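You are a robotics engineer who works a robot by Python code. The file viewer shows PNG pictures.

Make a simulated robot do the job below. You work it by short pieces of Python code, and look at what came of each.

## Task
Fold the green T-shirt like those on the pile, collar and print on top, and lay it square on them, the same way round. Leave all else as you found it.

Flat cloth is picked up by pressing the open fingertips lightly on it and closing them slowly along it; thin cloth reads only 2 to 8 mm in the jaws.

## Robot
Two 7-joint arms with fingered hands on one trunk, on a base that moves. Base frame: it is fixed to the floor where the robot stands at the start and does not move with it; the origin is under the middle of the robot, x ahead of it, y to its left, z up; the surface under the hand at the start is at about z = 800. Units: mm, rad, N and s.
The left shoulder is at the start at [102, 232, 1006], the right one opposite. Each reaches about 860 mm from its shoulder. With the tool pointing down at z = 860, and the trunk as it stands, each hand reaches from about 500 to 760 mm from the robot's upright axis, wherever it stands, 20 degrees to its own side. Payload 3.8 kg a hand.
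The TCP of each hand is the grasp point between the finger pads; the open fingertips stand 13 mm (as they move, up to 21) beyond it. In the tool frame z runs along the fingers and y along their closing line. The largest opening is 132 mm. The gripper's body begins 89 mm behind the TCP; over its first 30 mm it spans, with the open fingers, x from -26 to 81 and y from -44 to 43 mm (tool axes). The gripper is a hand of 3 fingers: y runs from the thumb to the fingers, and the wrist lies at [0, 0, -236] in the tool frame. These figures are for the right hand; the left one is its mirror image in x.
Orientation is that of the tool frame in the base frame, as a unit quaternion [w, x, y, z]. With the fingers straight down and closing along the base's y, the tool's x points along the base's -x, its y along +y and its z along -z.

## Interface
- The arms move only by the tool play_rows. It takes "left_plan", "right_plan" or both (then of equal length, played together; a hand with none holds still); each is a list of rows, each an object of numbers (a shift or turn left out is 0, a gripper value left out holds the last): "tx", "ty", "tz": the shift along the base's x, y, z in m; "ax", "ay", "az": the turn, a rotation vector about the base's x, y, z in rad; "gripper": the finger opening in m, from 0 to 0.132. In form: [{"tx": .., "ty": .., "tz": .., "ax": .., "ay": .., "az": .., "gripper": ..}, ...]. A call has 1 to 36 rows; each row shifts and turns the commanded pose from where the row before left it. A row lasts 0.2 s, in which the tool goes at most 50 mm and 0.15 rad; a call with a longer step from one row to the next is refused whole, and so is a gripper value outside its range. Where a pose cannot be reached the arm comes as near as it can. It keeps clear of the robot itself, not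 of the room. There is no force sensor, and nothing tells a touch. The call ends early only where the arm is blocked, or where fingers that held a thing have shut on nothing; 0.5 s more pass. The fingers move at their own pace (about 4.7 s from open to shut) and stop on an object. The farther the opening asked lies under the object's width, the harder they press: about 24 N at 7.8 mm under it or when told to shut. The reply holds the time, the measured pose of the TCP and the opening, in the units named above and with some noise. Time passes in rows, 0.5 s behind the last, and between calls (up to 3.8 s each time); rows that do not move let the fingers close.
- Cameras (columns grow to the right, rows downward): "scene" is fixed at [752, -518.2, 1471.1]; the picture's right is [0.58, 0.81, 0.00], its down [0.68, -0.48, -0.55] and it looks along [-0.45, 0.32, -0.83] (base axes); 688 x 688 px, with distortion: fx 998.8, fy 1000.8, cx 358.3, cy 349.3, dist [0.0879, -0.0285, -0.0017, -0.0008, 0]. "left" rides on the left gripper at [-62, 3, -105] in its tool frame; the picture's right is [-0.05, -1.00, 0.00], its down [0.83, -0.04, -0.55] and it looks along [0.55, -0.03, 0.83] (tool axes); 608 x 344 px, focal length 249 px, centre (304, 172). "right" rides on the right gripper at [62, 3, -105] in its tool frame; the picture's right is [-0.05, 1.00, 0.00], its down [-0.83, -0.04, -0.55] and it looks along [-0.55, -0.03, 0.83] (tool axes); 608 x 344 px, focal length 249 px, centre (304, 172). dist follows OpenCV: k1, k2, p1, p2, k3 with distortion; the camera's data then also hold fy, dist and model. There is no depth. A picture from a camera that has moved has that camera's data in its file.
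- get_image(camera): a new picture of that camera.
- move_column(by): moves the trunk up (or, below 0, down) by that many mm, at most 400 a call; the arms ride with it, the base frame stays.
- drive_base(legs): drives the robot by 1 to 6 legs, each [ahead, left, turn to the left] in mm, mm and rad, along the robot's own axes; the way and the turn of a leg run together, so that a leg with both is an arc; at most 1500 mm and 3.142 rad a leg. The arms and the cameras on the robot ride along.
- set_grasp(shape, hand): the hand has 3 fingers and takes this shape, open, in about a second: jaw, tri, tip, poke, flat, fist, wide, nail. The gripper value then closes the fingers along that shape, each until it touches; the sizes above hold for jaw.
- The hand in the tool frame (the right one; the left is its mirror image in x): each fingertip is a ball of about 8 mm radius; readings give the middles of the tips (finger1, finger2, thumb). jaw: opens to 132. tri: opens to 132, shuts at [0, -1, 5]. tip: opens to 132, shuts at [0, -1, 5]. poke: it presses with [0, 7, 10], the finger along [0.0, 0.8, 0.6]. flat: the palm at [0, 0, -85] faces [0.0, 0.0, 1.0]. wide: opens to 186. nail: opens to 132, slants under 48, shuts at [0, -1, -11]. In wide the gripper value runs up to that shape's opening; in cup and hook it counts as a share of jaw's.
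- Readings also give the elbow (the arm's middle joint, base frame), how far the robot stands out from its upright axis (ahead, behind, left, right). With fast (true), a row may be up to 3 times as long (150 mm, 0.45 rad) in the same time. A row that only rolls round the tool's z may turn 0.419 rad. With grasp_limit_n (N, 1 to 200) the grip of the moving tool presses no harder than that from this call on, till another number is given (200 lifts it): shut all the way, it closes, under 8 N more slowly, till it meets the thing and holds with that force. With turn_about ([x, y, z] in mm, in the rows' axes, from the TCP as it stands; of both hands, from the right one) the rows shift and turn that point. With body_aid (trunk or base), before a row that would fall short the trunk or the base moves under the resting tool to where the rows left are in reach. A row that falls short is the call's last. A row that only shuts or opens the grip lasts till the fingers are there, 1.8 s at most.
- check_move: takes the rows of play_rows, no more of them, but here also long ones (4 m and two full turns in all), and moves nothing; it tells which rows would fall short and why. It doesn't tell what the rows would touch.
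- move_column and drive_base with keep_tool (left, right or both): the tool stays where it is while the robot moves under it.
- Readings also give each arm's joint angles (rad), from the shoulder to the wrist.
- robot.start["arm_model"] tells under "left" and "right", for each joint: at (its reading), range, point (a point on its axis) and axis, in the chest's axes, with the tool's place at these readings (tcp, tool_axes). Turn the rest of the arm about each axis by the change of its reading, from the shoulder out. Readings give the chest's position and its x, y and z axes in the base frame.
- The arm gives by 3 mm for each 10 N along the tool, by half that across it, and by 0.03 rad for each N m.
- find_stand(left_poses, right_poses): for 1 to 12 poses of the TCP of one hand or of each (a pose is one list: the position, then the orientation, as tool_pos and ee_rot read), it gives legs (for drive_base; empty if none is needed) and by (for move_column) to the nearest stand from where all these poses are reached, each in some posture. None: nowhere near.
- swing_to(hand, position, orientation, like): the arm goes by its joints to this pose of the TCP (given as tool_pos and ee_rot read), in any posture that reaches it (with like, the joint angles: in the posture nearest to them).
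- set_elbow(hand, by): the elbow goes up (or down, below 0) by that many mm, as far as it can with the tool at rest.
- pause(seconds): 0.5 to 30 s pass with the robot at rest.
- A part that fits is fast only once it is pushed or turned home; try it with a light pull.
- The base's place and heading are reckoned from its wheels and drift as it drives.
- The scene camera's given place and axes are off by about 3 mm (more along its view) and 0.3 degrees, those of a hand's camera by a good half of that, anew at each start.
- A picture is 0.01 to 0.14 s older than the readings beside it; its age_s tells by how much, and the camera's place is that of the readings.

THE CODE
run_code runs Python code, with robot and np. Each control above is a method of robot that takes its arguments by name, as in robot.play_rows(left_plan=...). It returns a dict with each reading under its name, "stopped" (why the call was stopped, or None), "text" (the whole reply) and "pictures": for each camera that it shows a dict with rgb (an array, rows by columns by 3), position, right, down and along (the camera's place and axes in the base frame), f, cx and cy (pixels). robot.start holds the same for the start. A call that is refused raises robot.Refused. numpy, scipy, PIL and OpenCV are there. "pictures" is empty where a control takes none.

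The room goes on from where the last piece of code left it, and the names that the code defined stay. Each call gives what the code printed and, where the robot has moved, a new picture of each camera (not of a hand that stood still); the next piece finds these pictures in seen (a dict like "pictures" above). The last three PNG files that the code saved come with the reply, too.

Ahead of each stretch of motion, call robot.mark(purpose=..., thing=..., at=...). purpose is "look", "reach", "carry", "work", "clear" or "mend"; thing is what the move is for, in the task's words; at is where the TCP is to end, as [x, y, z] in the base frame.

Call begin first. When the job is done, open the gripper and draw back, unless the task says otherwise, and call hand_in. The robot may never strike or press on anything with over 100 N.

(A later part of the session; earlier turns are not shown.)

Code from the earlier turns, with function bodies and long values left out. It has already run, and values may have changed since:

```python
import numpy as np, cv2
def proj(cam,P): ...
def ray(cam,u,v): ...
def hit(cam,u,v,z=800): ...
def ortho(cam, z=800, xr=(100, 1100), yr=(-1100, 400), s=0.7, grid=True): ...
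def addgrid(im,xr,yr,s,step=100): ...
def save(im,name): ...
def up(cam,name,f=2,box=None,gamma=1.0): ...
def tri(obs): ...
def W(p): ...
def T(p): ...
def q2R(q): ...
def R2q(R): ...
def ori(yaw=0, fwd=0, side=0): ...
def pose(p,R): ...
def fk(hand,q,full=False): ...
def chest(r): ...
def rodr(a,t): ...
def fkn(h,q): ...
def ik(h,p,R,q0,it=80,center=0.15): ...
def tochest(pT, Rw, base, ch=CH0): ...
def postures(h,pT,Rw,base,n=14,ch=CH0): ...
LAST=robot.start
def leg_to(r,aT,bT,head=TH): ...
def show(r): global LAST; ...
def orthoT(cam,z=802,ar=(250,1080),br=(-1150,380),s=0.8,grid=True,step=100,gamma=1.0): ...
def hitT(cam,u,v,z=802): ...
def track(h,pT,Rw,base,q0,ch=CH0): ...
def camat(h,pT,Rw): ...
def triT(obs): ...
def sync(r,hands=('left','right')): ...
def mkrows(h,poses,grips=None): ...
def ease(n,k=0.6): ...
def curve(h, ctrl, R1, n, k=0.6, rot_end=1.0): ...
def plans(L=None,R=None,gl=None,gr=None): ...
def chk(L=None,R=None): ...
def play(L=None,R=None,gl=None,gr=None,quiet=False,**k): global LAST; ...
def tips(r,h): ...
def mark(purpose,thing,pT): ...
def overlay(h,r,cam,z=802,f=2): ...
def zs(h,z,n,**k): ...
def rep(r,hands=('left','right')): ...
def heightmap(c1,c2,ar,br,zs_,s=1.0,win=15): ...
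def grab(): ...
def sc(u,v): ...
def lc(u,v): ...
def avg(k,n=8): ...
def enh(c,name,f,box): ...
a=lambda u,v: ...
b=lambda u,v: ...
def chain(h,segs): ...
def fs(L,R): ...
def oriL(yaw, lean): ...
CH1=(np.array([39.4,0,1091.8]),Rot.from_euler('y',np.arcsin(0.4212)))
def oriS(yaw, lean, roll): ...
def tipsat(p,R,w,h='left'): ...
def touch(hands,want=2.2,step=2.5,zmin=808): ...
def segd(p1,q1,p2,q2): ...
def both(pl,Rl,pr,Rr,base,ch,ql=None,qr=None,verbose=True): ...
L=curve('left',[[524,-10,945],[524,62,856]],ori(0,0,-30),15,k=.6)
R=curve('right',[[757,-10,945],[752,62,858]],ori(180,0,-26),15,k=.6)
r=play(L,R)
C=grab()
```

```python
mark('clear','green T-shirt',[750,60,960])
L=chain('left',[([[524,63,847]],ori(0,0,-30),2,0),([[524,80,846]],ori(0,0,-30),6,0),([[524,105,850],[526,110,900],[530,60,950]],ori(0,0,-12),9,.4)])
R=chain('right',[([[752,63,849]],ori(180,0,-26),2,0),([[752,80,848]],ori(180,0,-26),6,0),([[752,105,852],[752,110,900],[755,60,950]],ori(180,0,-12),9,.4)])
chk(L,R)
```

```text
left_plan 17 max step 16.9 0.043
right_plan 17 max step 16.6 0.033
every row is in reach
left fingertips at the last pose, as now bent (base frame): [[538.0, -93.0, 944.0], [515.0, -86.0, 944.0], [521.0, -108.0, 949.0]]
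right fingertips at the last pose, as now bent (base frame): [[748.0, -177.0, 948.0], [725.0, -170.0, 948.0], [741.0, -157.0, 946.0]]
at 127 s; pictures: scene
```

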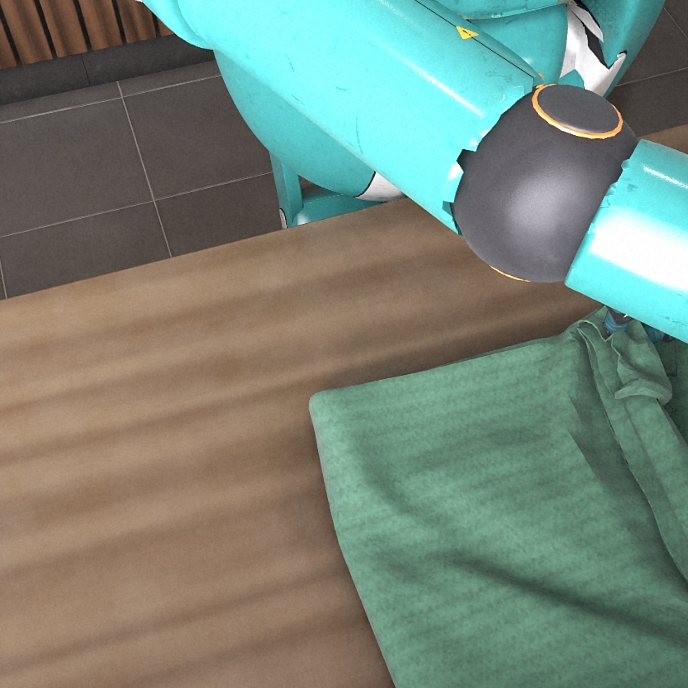

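```python
g=[None]+[42]*7
r=play(L[:8],R[:8],g,g); rep(r)
C=grab()
up(C['left'],'l.png',2.5,gamma=.8); up(C['right'],'r.png',2.5,gamma=.6)
```

```text
t 129.5 stopped None
left [523.7  79.1 846. ] z [-0.   -0.5  -0.87] y [ 0.    0.87 -0.5 ] w 41.7 q [ 1.3   1.1  -0.88  2.46 -1.76  1.22 -0.  ]
right [751.5  78.8 848. ] z [-0.   -0.44 -0.9 ] y [-0.   -0.9   0.44] w 42.9 q [ 2.12  0.04 -1.6   0.6  -1.55  1.79 -0.59]
base [195.28  28.23] 0.3 chest [ 232.97   31.49 1091.3 ] [0.8685, -0.2604, -0.4218] [-391.0, 90.0]
   left cmd [524.  80. 846.] err [-0.3 -0.9  0. ] rot [ 2.  1. -5.] w 41.7 tips [-13.1  29.7   4.8  12.2  29.3   5.6   0.1 -30.3   3.7]
   right cmd [752.  80. 848.] err [-0.5 -1.2  0. ] rot [-1.  1. -2.] w 42.9 tips [ 12.2  28.1   4.6 -12.2  29.1   4.6  -0.2 -29.7   4.7]
at 130 s; pictures: scene, right, left, l.png, r.png
```

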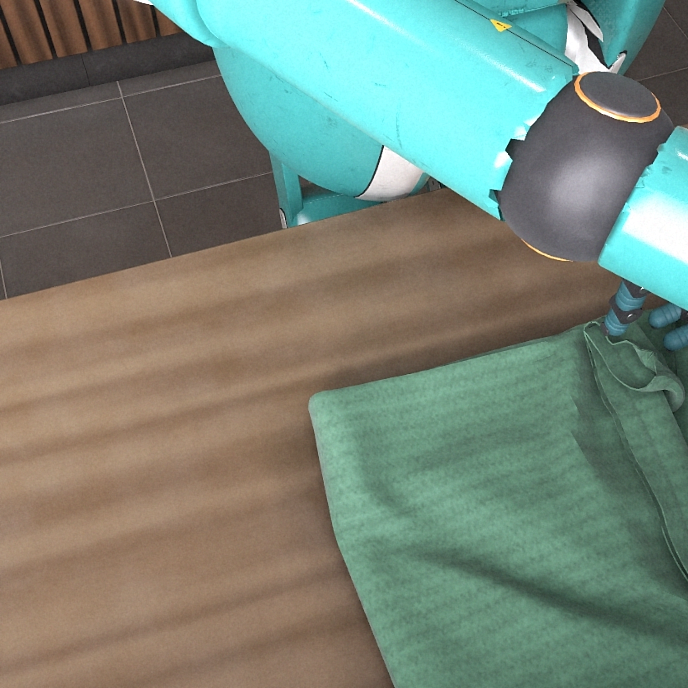

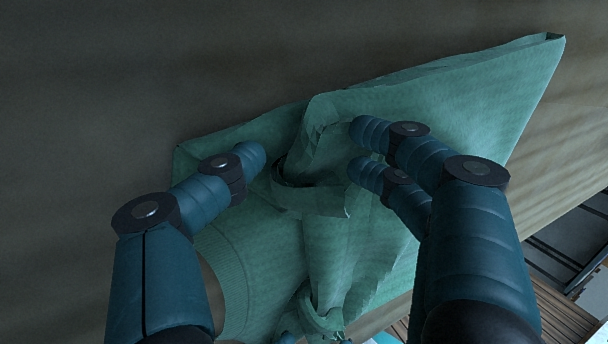

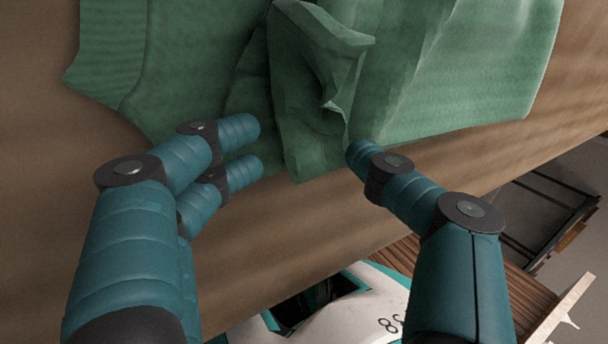

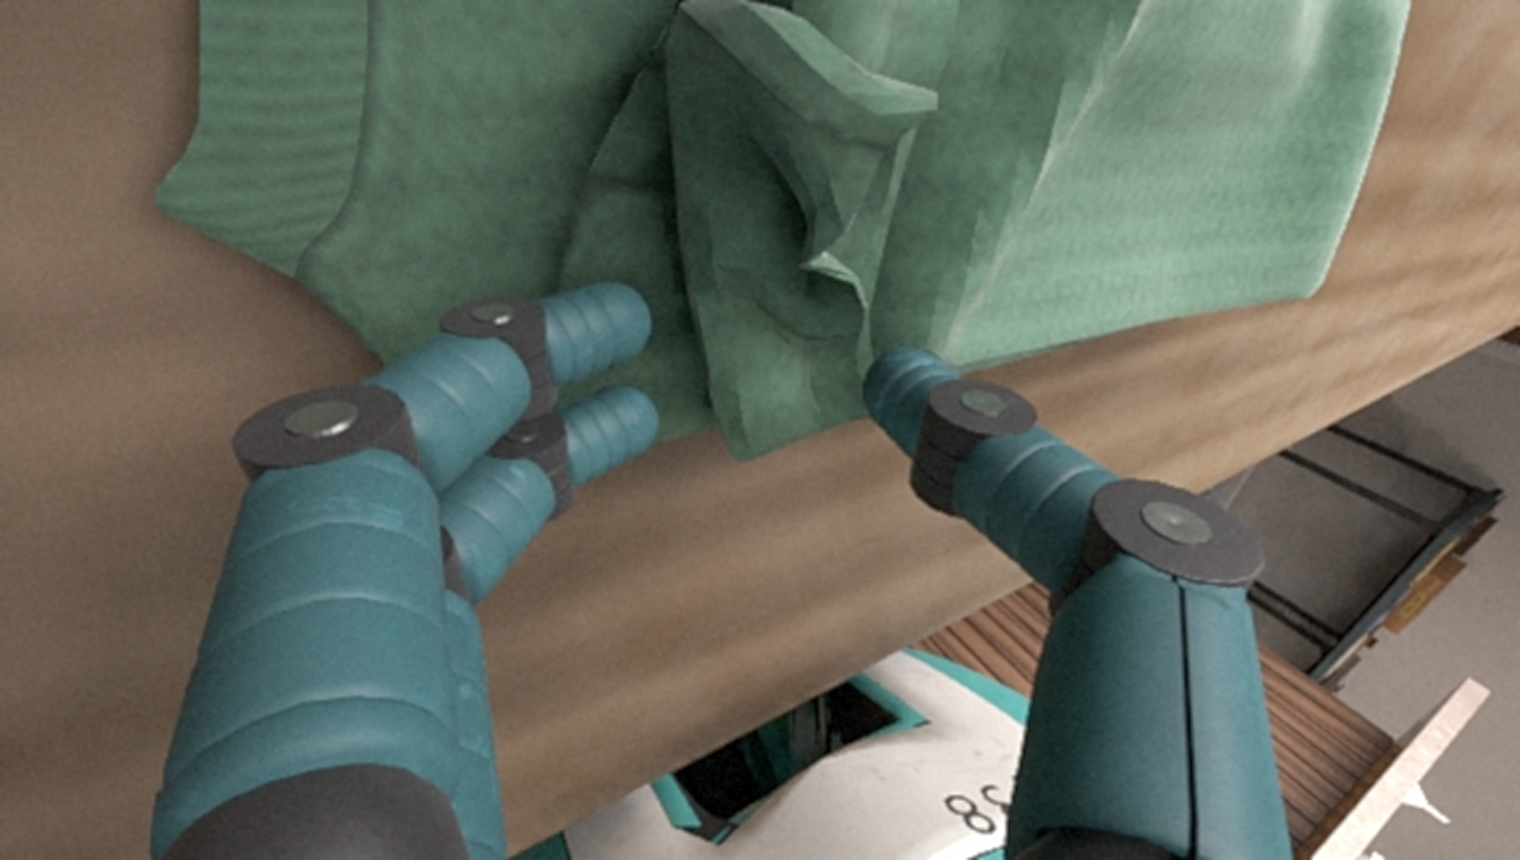

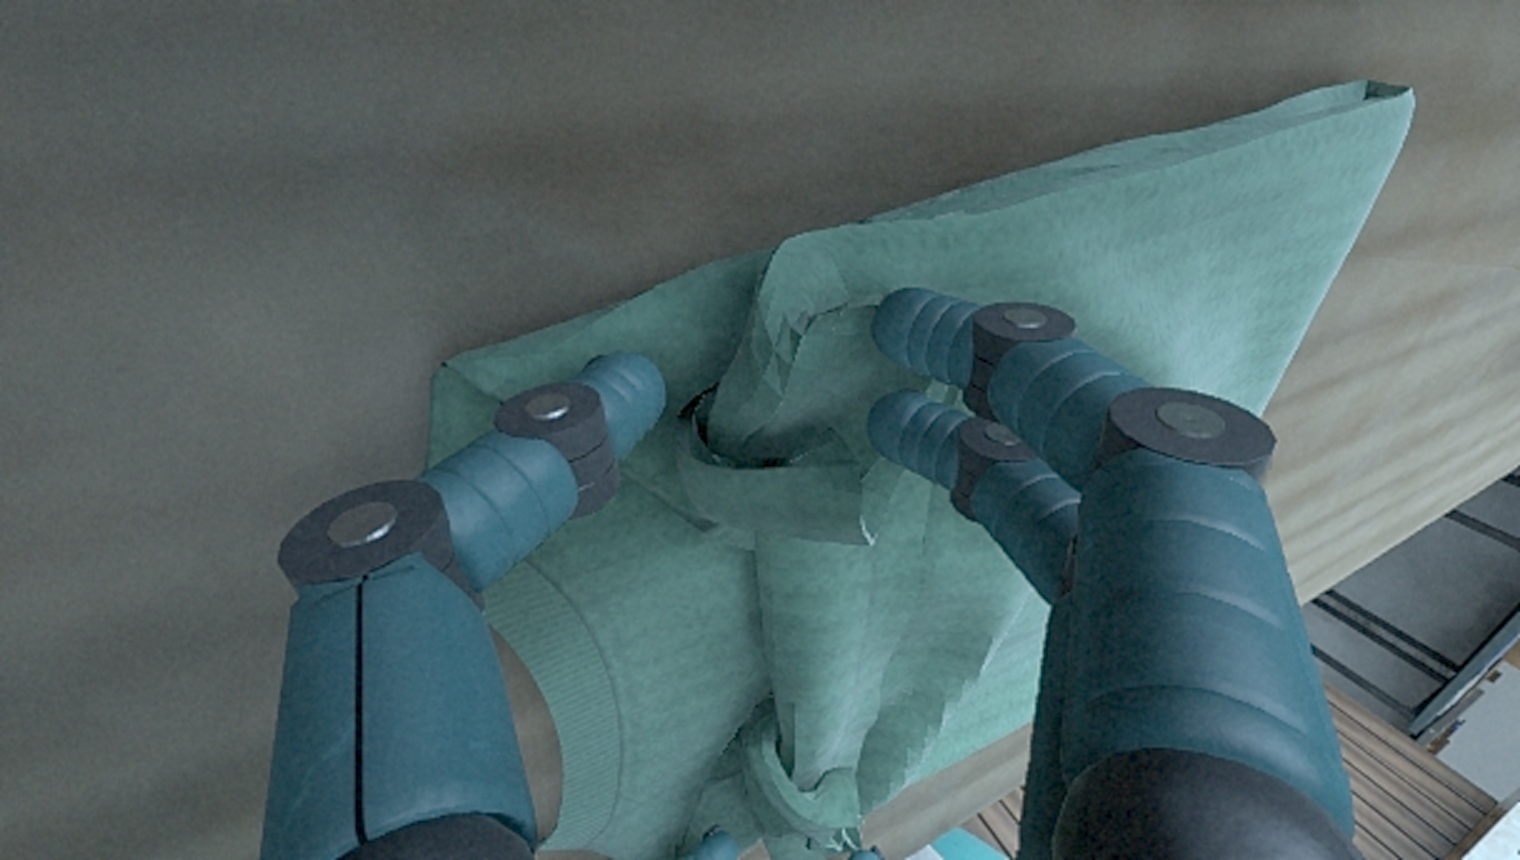

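```python
C9=C
A={k:avg(k,5) for k in ('scene','left','right')}
enh(A['scene'],'b.png',5,(520,290,688,520)); enh(A['left'],'l.png',6,(230,0,470,200)); enh(A['right'],'r.png',4.5,(240,70,470,344))
```

```text
at 130 s; pictures: b.png, l.png, r.png
```

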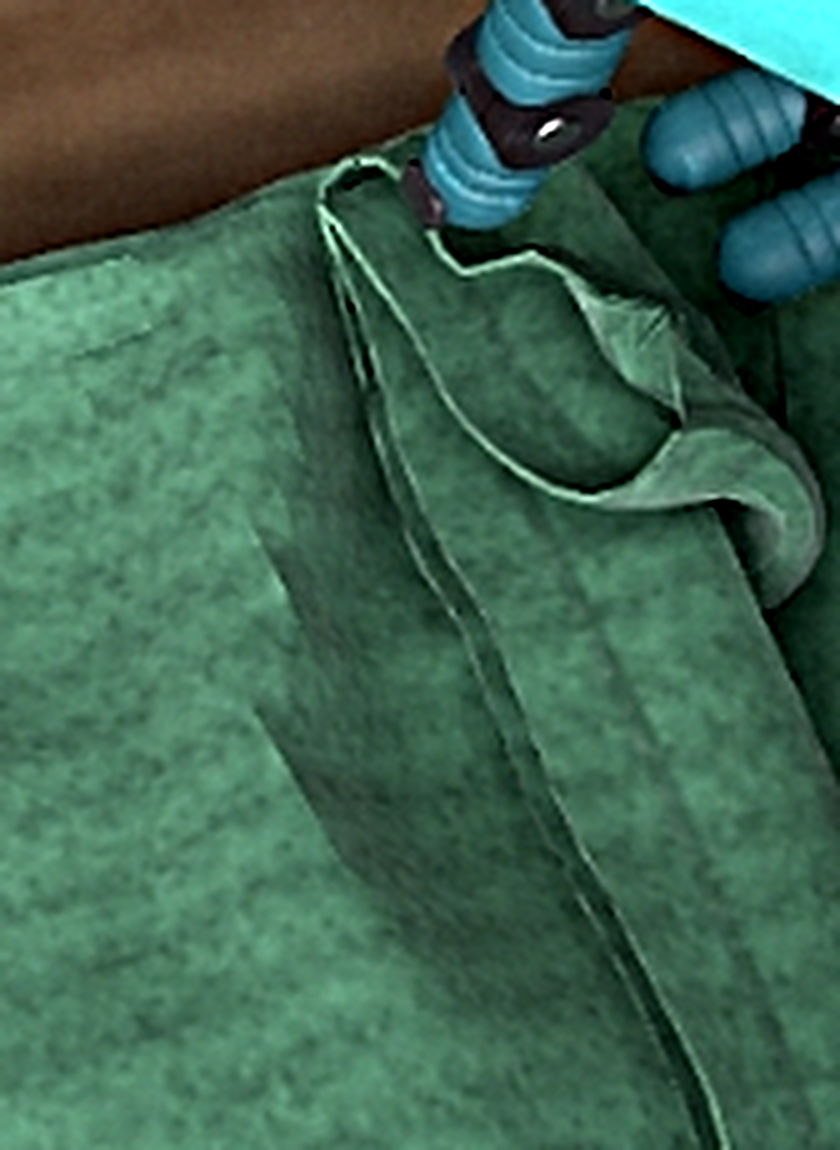

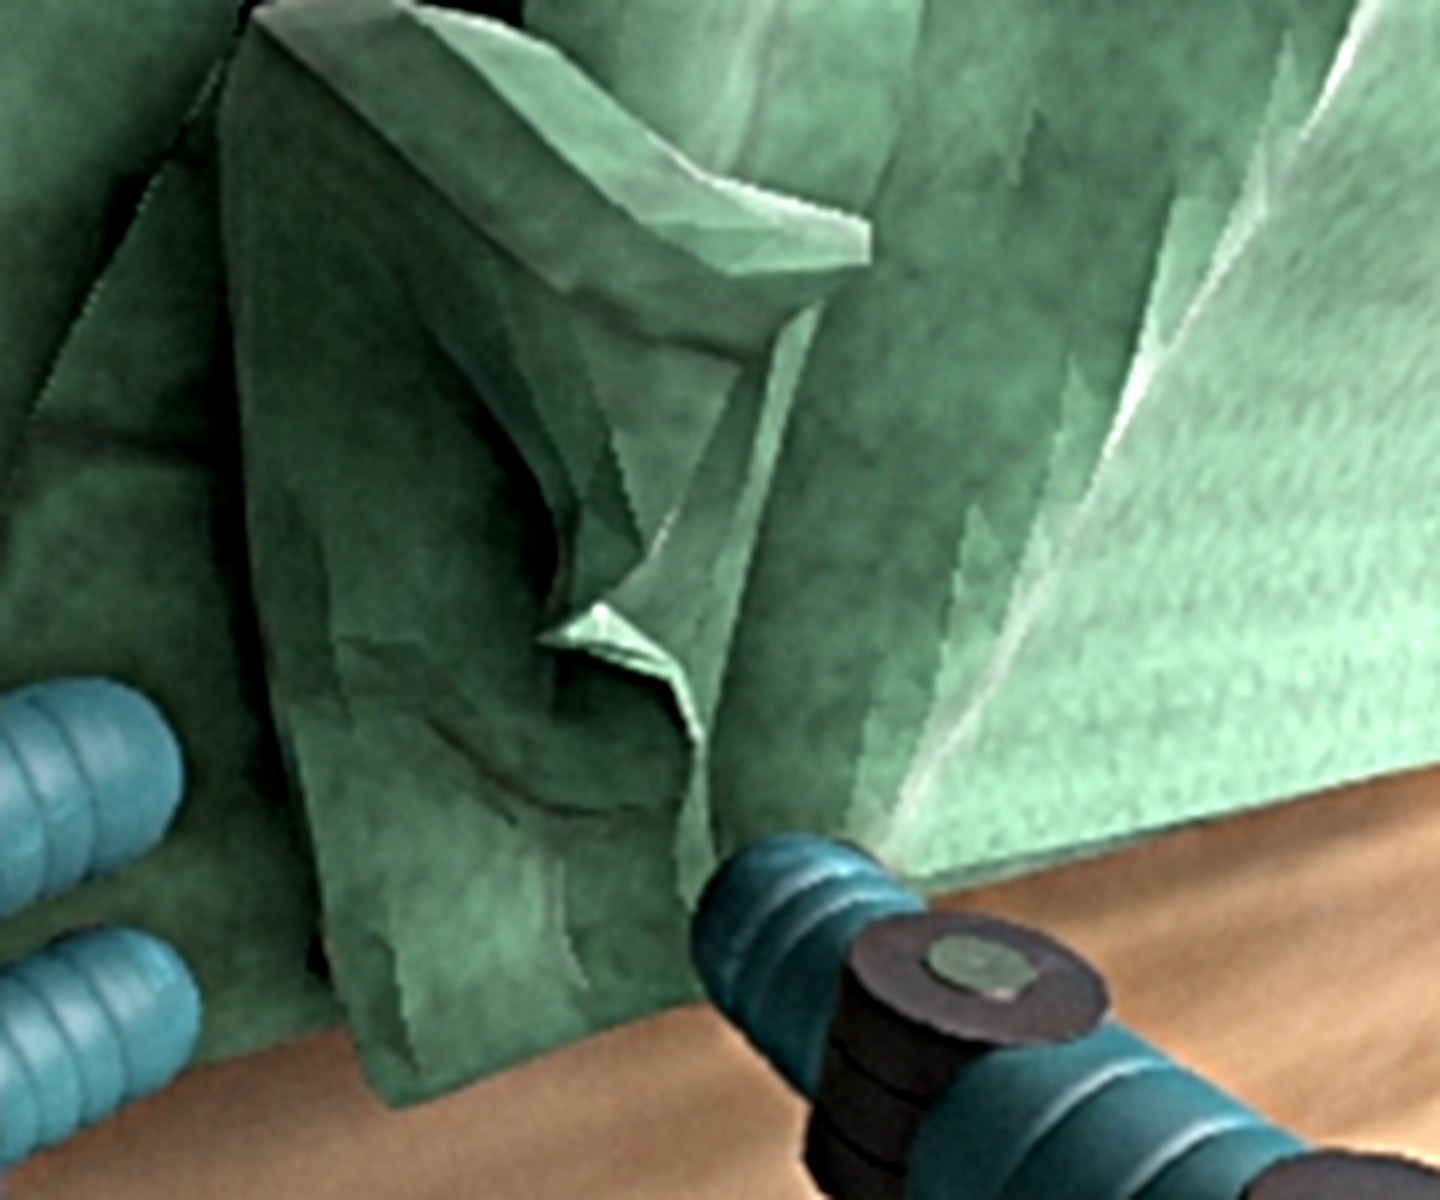

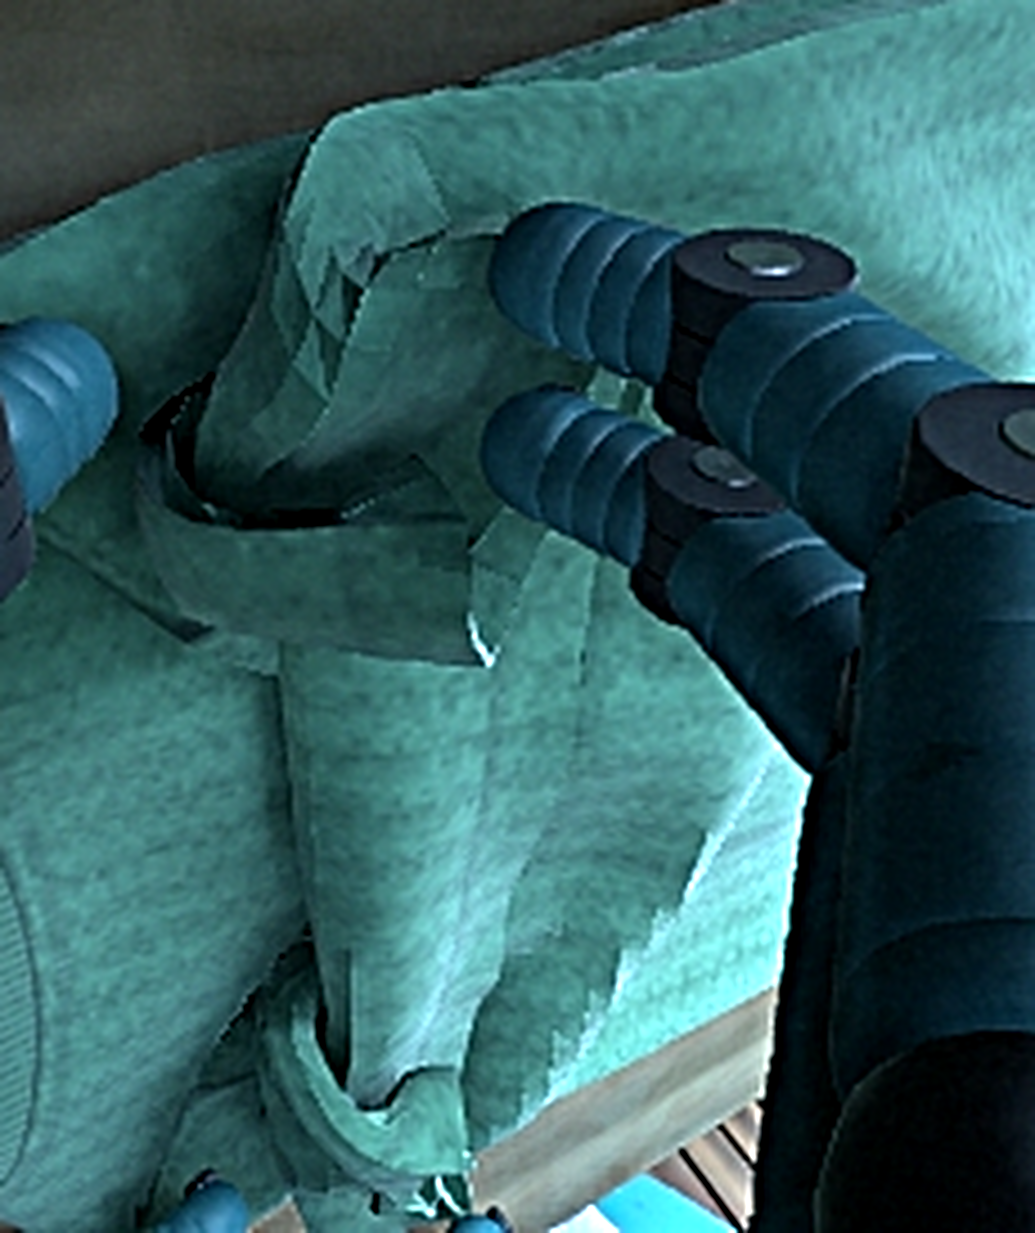

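```python
def curvez(c1,pts,c2,poly,zr=np.arange(805,875,0.5)):
    poly=np.array(poly,float); u=np.linspace(0,1,60)[:,None]; D=np.vstack([poly[i]+u*(poly[i+1]-poly[i]) for i in range(len(poly)-1)])
    for p in pts:
        P=np.array([hit(c1,p[0],p[1],z) for z in zr]); uv=proj(c2,P); d=np.linalg.norm(uv[:,None]-D[None],axis=2).min(1); i=d.argmin()
        print('  ',T(P[i]).round(0),round(d[i],1))
S=lambda u,v:(520+u/5,290+v/5); Lc=lambda u,v:(230+u/6,v/6); Rc=lambda u,v:(240+u/4.5,70+v/4.5)
print('upper edge, scene-left'); curvez(C9['scene'],[S(380,400),S(420,510),S(480,610),S(540,760)],C9['left'],[Lc(715,720),Lc(760,530),Lc(825,300),Lc(880,180),Lc(915,60),Lc(915,0)])
print('upper edge, scene-right'); curvez(C9['scene'],[S(420,510),S(480,610),S(540,760),S(610,900),S(680,1030),S(725,1140)],C9['right'],[Rc(465,1060),Rc(500,980),Rc(520,870),Rc(575,770),Rc(595,560),Rc(600,400)])
print('bend, scene-right'); curvez(C9['scene'],[S(770,620),S(835,770)],C9['right'],[Rc(320,1030),Rc(305,920),Rc(280,660)])
print('flap corner',triT([(C9['scene'],*S(682,428)),(C9['left'],*Lc(868,245))]),triT([(C9['scene'],*S(600,497)),(C9['left'],*Lc(820,305))]))
for z in (825,835,845): print(z,'near corner',hitT(C9['scene'],*S(325,205),z),'far flap',hitT(C9['right'],*Rc(487,660),z),'far bend',hitT(C9['right'],*Rc(290,210),z),'far edge',hitT(C9['right'],*Rc(600,400),z))
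print(tips(LAST,'left'),tips(LAST,'right'))
```

```text
upper edge, scene-left
   [536.  30. 820.] 0.4
   [556.  27. 820.] 0.2
   [576.  25. 824.] 0.4
   [599.  26. 817.] 21.9
upper edge, scene-right
   [558.  25. 824.] 0.2
   [577.  24. 826.] 0.3
   [602.  22. 826.] 0.2
   [627.  18. 830.] 0.2
   [649.  17. 833.] 0.2
   [665.  16. 831.] 0.0
bend, scene-right
   [589.  68. 819.] 0.3
   [612.  67. 814.] 0.1
flap corner (array([574. ,  52.7, 854.4]), [2.1, 2.1]) (array([570.7,  43.6, 839.6]), [0.7, 0.7])
825 near corner [502.9  35.4 825. ] far flap [671.8  32.9 825. ] far bend [762.6  66.6 825. ] far edge [719.5  14.  825. ]
835 near corner [508.6  30.6 835. ] far flap [683.8  40.4 835. ] far bend [766.9  71.3 835. ] far edge [727.4  23.2 835. ]
845 near corner [514.3  25.8 845. ] far flap [695.8  48.  845. ] far bend [771.1  76.  845. ] far edge [735.3  32.3 845. ]
[[536.87 102.35 827.02]
 [511.57 101.73 826.54]
 [523.44  50.95 857.9 ]] [[763.65  51.47 856.21]
 [739.25  50.63 856.67]
 [751.35 103.37 830.72]]
at 130 s; pictures: none, as the robot has not moved
```

```python
mark('work','green T-shirt, hem smoothed out',[742,150,840])
RLs=ori(0,0,15); RRs=ori(180,0,15)
offL=tipsat(np.zeros(3),RLs,42)[2]; offR=tipsat(np.zeros(3),RRs,42)[:2].mean(0); print(offL,offR)
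tl=lambda b,z:np.array([528,b,z])-offL; tr=lambda b,z:np.array([742,b,z])-offR
L=chain('left',[([[526,70,885],[528,25,880],tl(0,840)],RLs,9,.3),([tl(0,826),tl(12,826)],RLs,2,0),([tl(75,826)],RLs,6,0)])
R=chain('right',[([[750,70,888],[742,25,884],tr(-4,844)],RRs,9,.3),([tr(-4,830),tr(8,830)],RRs,2,0),([tr(72,830)],RRs,6,0)])
chk(L,R)
r=play(L,R); rep(r)
```

```text
[ -0.   -27.55 -11.94] [ -0.   -27.39 -12.52]
left_plan 17 max step 10.5 0.102
right_plan 17 max step 10.8 0.093
every row is in reach
left fingertips at the last pose, as now bent (base frame): [[555.0, -33.0, 840.0], [532.0, -25.0, 839.0], [526.0, -84.0, 826.0]]
right fingertips at the last pose, as now bent (base frame): [[742.0, -152.0, 830.0], [719.0, -145.0, 830.0], [747.0, -94.0, 846.0]]
t 133.3 stopped None
left [527.9 101.9 837.3] z [-0.    0.26 -0.97] y [0.   0.97 0.26] w 41.3 q [ 1.96  0.71 -1.44  2.19 -1.53  1.68  0.33]
right [742.   99.  842.4] z [-0.    0.26 -0.97] y [-0.   -0.97 -0.26] w 42.9 q [ 1.91  0.58 -1.32  1.35 -1.49  1.28 -0.4 ]
base [195.28  28.23] 0.3 chest [ 233.3   31.8 1090.4] [0.8677, -0.2603, -0.4235] [-391.0, 90.0]
   left cmd [528.  102.5 837.9] err [-0.1 -0.7 -0.6] rot [-1.  5. -0.] w 41.3 tips [-13.1  29.7   4.8  12.2  29.3   5.6   0.1 -30.3   3.7]
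   right cmd [742.   99.4 842.5] err [-0.  -0.4 -0.1] rot [-3.  3. -2.] w 42.9 tips [ 12.2  28.1   4.6 -12.2  29.1   4.6  -0.2 -29.7   4.7]
at 133 s; pictures: scene, right, left
```

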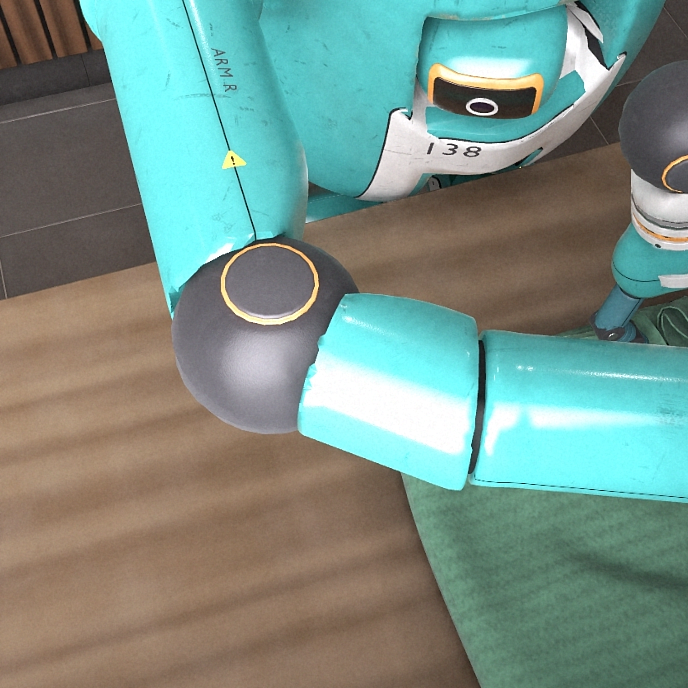

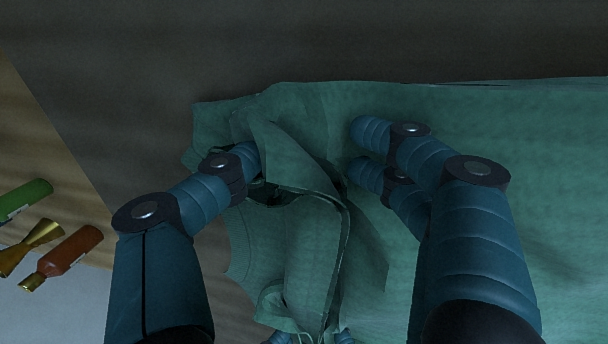

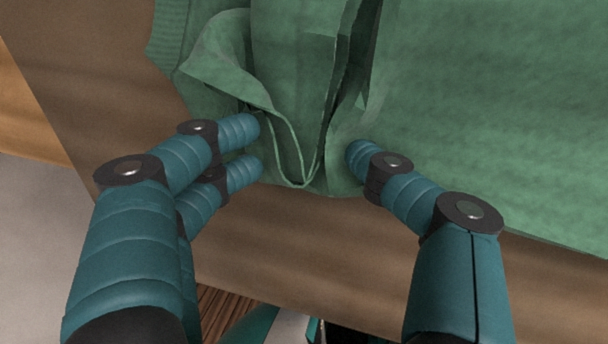

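```python
C=grab(); C10=C
save(np.vstack([orthoT(C[k],812,(450,830),(-260,300),1.2,step=50,gamma=.75) for k in ('scene','left','right')]),'a.png')
print('collar tip',hitT(C['left'],145,53,807),'far shoulder',hitT(C['right'],192,103,812),'far tip',hitT(C['right'],180,160,810))
up(C['left'],'l.png',4,(130,0,450,230),gamma=.8); up(C['right'],'r.png',4,(160,60,470,344),gamma=.6)
```

```text
collar tip [561.2 209.8 807. ] far shoulder [756.2 178.5 812. ] far tip [710. 207. 810.]
at 134 s; pictures: a.png, l.png, r.png
```

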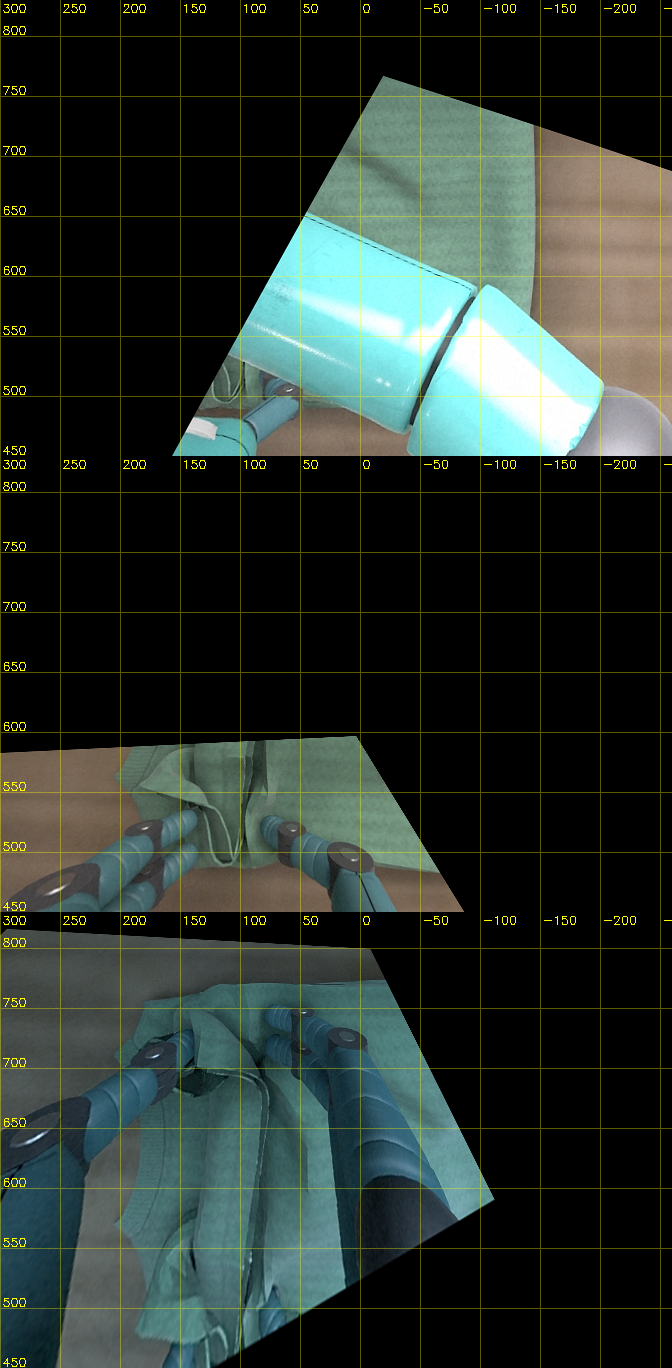

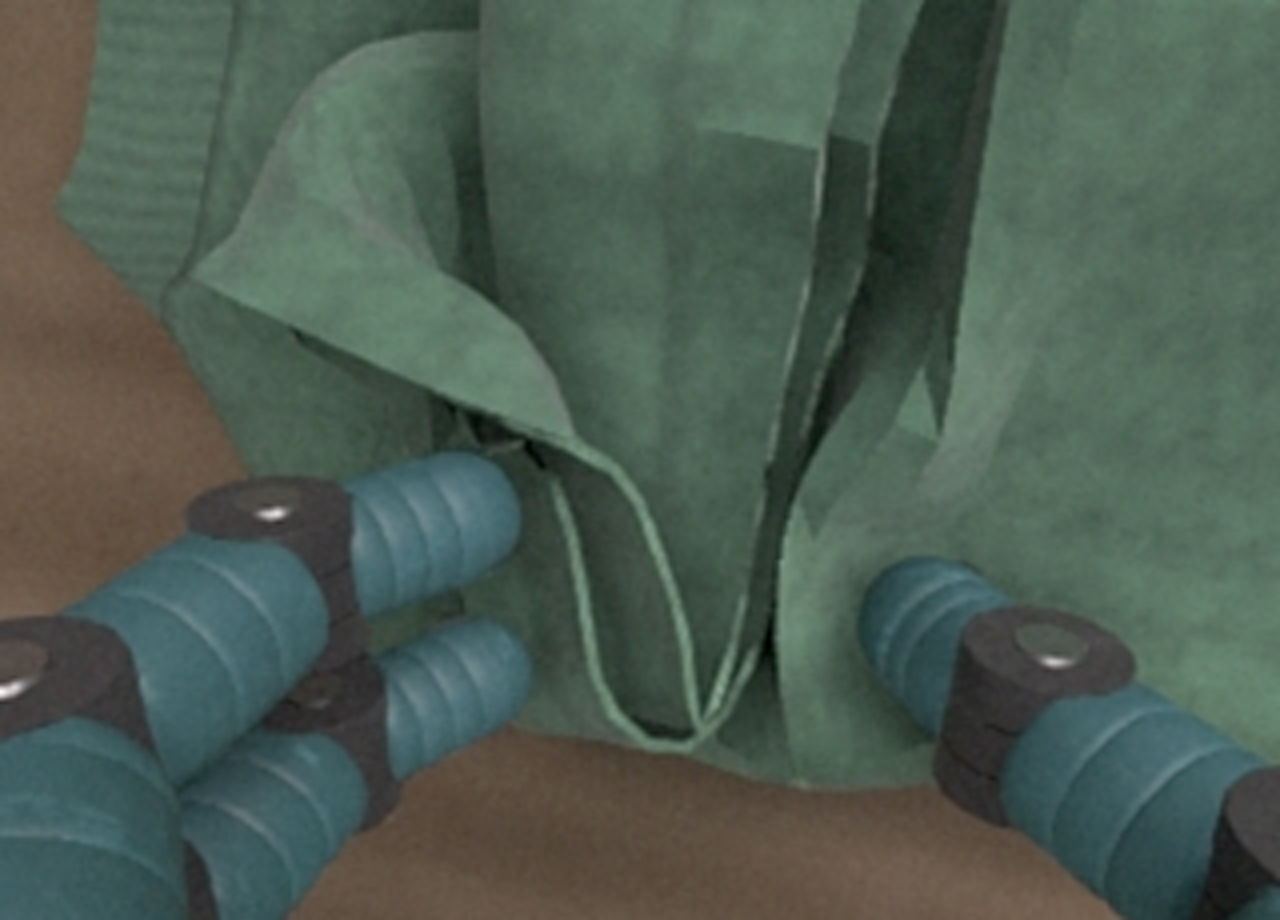

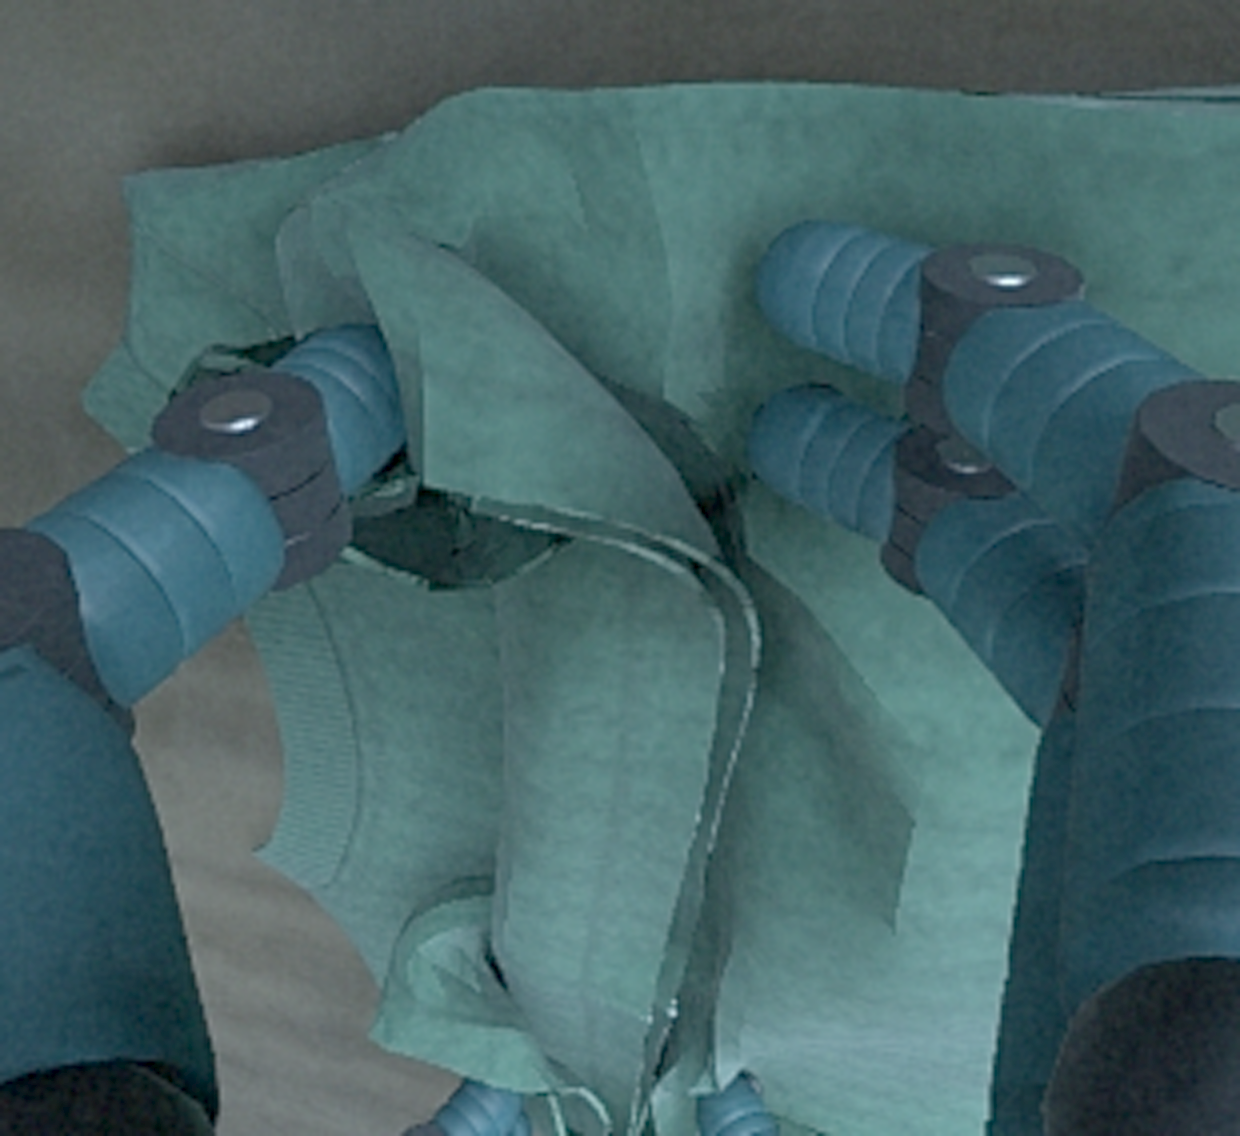

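```python
up(C['scene'],'b.png',8,(580,270,688,360))
for z in (830,840,850,860):
    P=[hit(C['left'],*p,z) for p in ((297,186),(273,110),(284,120),(322,115))]
    print(z,[T(p).round(0) for p in P],[proj(C['scene'],p).round(0) for p in P],[proj(C['right'],p).round(0) for p in P])
print(tips(LAST,'left'),tips(LAST,'right'))
for z in (840,850,860): print(z,hitT(C['right'],266,181,z),hitT(C['right'],248,118,z),hitT(C['right'],342,200,z))
```

```text
830 [array([504., 106., 830.]), array([547., 120., 830.]), array([543., 114., 830.]), array([548.,  96., 830.])] [array([669., 305.]), array([713., 343.]), array([703., 340.]), array([685., 352.])] [array([311., 344.]), array([296., 321.]), array([301., 324.]), array([320., 326.])]
840 [array([512., 104., 840.]), array([551., 116., 840.]), array([547., 111., 840.]), array([552.,  94., 840.])] [array([674., 306.]), array([715., 341.]), array([706., 339.]), array([689., 350.])] [array([311., 352.]), array([296., 330.]), array([302., 334.]), array([319., 336.])]
850 [array([520., 101., 850.]), array([555., 112., 850.]), array([551., 108., 850.]), array([556.,  92., 850.])] [array([680., 307.]), array([717., 339.]), array([709., 337.]), array([693., 347.])] [array([311., 361.]), array([297., 341.]), array([302., 344.]), array([319., 347.])]
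860 [array([527.,  98., 860.]), array([559., 108., 860.]), array([555., 104., 860.]), array([559.,  91., 860.])] [array([685., 308.]), array([719., 337.]), array([712., 335.]), array([698., 344.])] [array([311., 371.]), array([298., 353.]), array([303., 356.]), array([318., 359.])]
[[541.   131.82 840.26]
 [515.69 131.64 839.5 ]
 [527.72  73.57 825.91]] [[754.09  72.95 830.72]
 [729.69  72.04 830.53]
 [741.87 128.87 845.47]]
840 [723.  121.6 840. ] [759.9 125.6 840. ] [716.3  78.9 840. ]
850 [730.8 116.4 850. ] [764.2 120.  850. ] [724.8  77.8 850. ]
860 [738.6 111.2 860. ] [768.4 114.4 860. ] [733.2  76.8 860. ]
at 134 s; pictures: b.png
```

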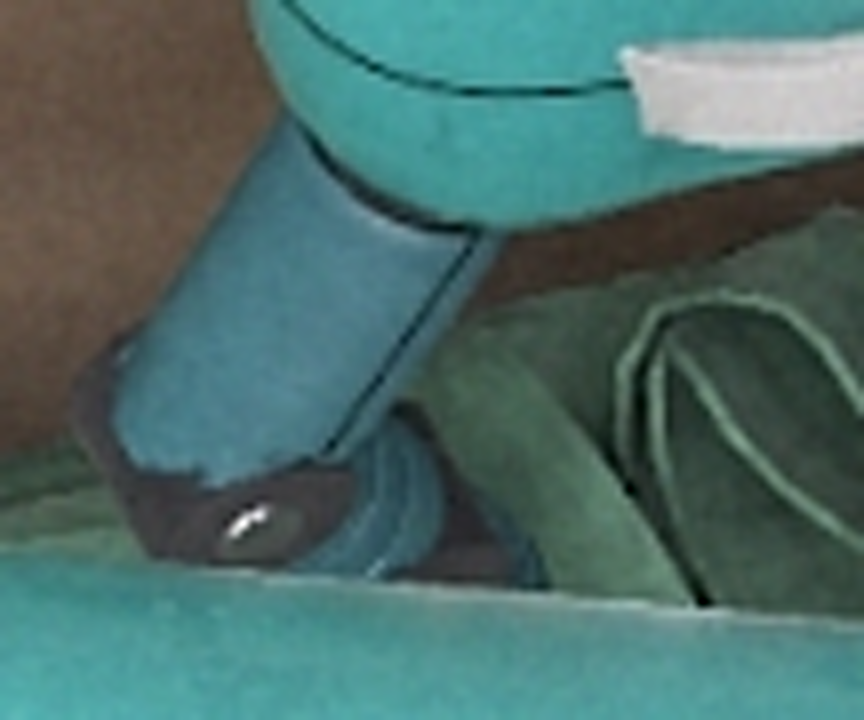

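```python
L=chain('left',[([tl(76,833)],RLs,1,0),([tl(100,831)],RLs,3,0),([tl(165,828)],RLs,6,0),([tl(195,832),tl(195,880)],ori(0,0,12),5,.3)])
R=chain('right',[([tr(73,840)],RRs,1,0),([tr(98,838)-[5,0,0]],RRs,3,0),([tr(163,834)-[8,0,0]],RRs,6,0),([tr(195,838),tr(195,885)],ori(180,0,15),5,.3)])
chk(L,R)
```

```text
left_plan 15 max step 15.3 0.012
right_plan 15 max step 15.6 0.0
every row is in reach
left fingertips at the last pose, as now bent (base frame): [[590.0, 83.0, 893.0], [567.0, 90.0, 892.0], [561.0, 31.0, 881.0]]
right fingertips at the last pose, as now bent (base frame): [[778.0, -34.0, 884.0], [755.0, -27.0, 884.0], [783.0, 24.0, 901.0]]
at 134 s; pictures: scene
```

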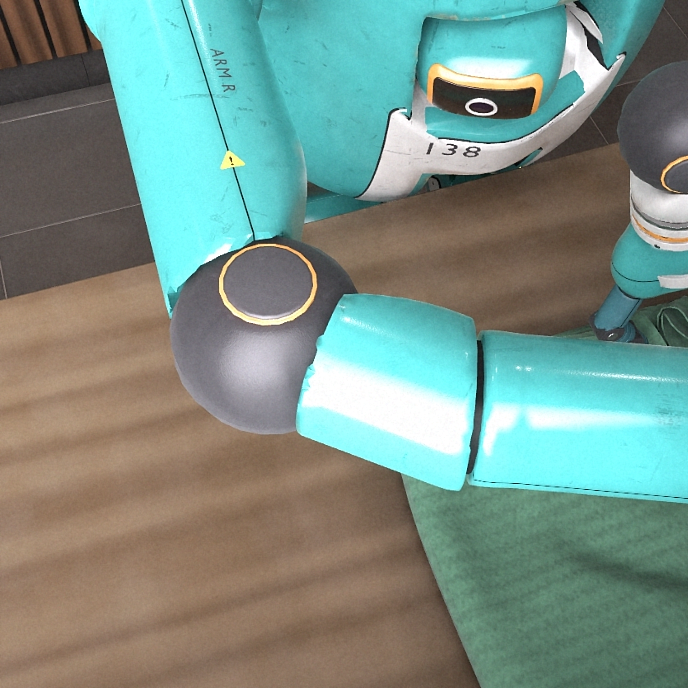

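```python
r=play(L[:7],R[:7]); rep(r)
C=grab()
save(np.vstack([orthoT(C[k],812,(450,830),(-260,300),1.2,step=50,gamma=.75) for k in ('scene','left','right')]),'a.png')
```

```text
t 135.6 stopped None
left [527.3 158.8 841. ] z [-0.    0.26 -0.97] y [0.   0.97 0.26] w 41.3 q [ 1.93  0.9  -1.45  2.32 -1.55  1.66  0.27]
right [735.2 156.9 848.1] z [-0.    0.26 -0.97] y [-0.   -0.97 -0.26] w 42.9 q [ 1.96  0.42 -1.32  1.2  -1.5   1.29 -0.37]
base [195.31  28.13] 0.3 chest [ 232.91   31.37 1091.6 ] [0.8686, -0.2604, -0.4216] [-391.0, 90.0]
   left cmd [528.  160.  841.4] err [-0.7 -1.2 -0.4] rot [-1.  5. -0.] w 41.3 tips [-13.1  29.7   4.8  12.2  29.3   5.6   0.1 -30.3   3.7]
   right cmd [735.5 157.9 848.5] err [-0.3 -1.  -0.4] rot [-2.  3. -3.] w 42.9 tips [ 12.2  28.1   4.6 -12.2  29.1   4.6  -0.2 -29.7   4.7]
at 136 s; pictures: scene, right, left, a.png
```

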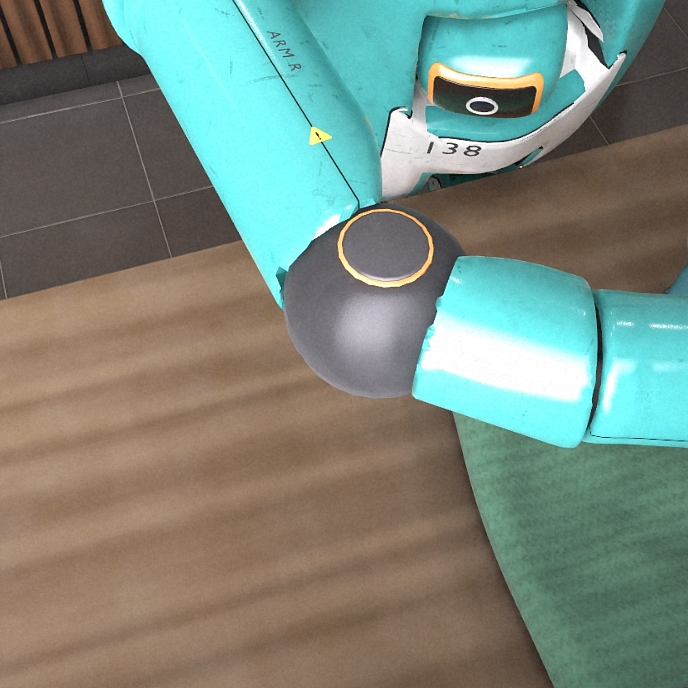

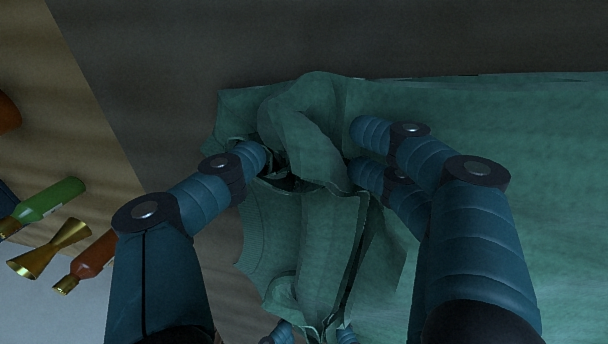

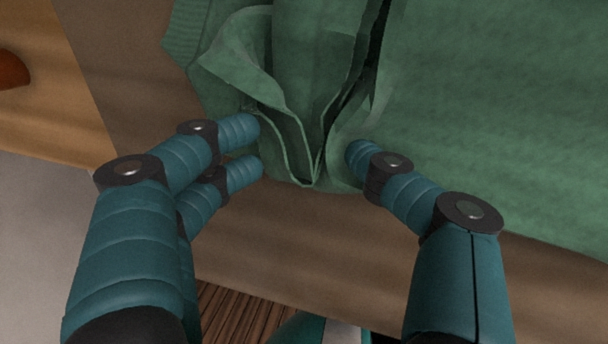

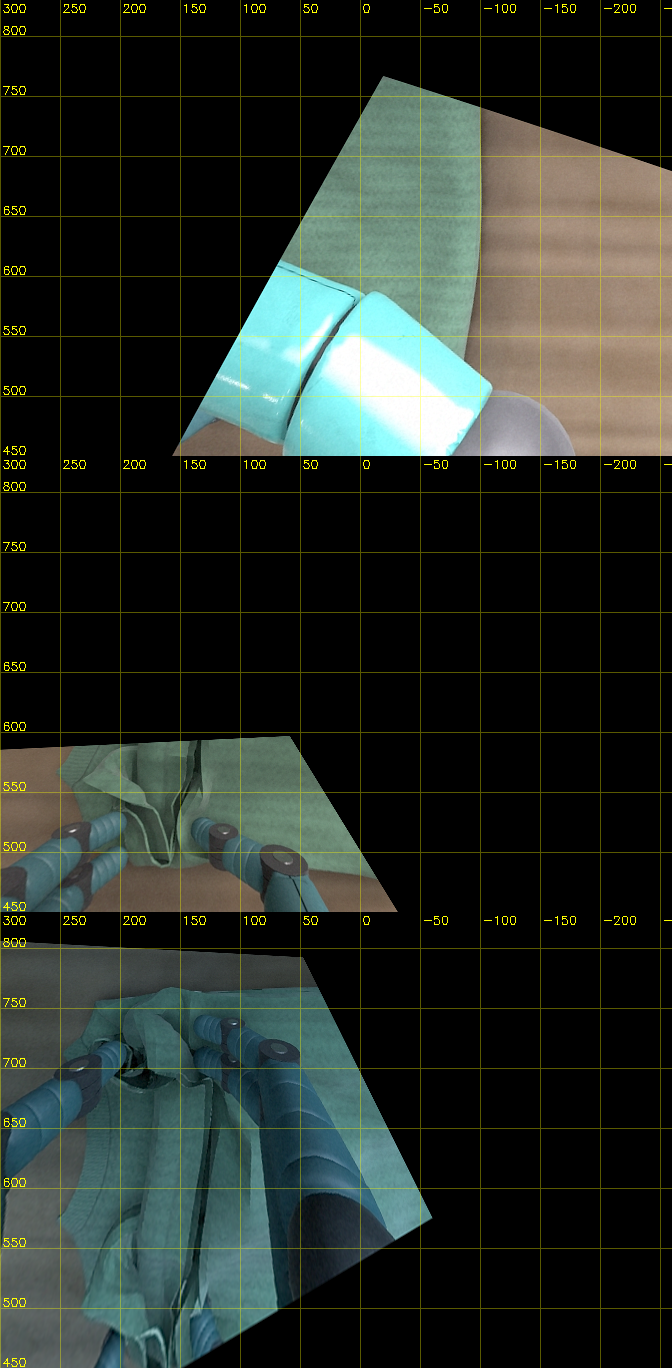

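```python
mark('reach','green T-shirt, corners of the waist fold',[752,-95,830])
L=chain('left',[([[527,150,880]],RLs,3,.3),([[526,120,950],[514,-85,950],[514,-90,890]],ori(0,0,11),13,.5)])
R=chain('right',[([[735,148,888]],RRs,3,.3),([[738,120,955],[750,-90,955],[750,-95,893]],ori(180,0,11),13,.5)])
chk(L,R)
r=play(L,R); rep(r)
C=grab(); C11=C
save(np.vstack([orthoT(C[k],815,(450,830),(-200,300),1.2,step=50,gamma=.75) for k in ('scene','left','right')]),'a.png')
```

```text
left_plan 16 max step 27.1 0.007
right_plan 16 max step 27.4 0.007
every row is in reach
left fingertips at the last pose, as now bent (base frame): [[485.0, -212.0, 890.0], [462.0, -205.0, 889.0], [456.0, -264.0, 880.0]]
right fingertips at the last pose, as now bent (base frame): [[693.0, -340.0, 882.0], [670.0, -333.0, 882.0], [698.0, -282.0, 894.0]]
t 139.4 stopped None
left [513.6 -90.6 889. ] z [-0.01  0.2  -0.98] y [0.   0.98 0.2 ] w 41.0 q [ 2.19  0.21 -1.37  1.64 -1.38  1.67  0.32]
right [750.  -95.9 891.9] z [-0.    0.19 -0.98] y [-0.   -0.98 -0.19] w 42.9 q [ 1.87  1.06 -1.26  1.6  -1.39  1.41 -0.61]
base [195.28  28.23] 0.3 chest [ 233.1    31.42 1091.4 ] [0.8684, -0.2604, -0.4219] [-391.0, 90.0]
   left cmd [514. -90. 890.] err [-0.4 -0.6 -1. ] rot [6. 5. 1.] w 41.0 tips [-13.1  29.7   4.8  12.2  29.3   5.6   0.1 -30.3   3.7]
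   right cmd [750. -95. 893.] err [ 0.  -0.9 -1.1] rot [ 2.  1. -2.] w 42.9 tips [ 12.2  28.1   4.6 -12.2  29.1   4.6  -0.2 -29.7   4.7]
at 139 s; pictures: scene, right, left, a.png
```

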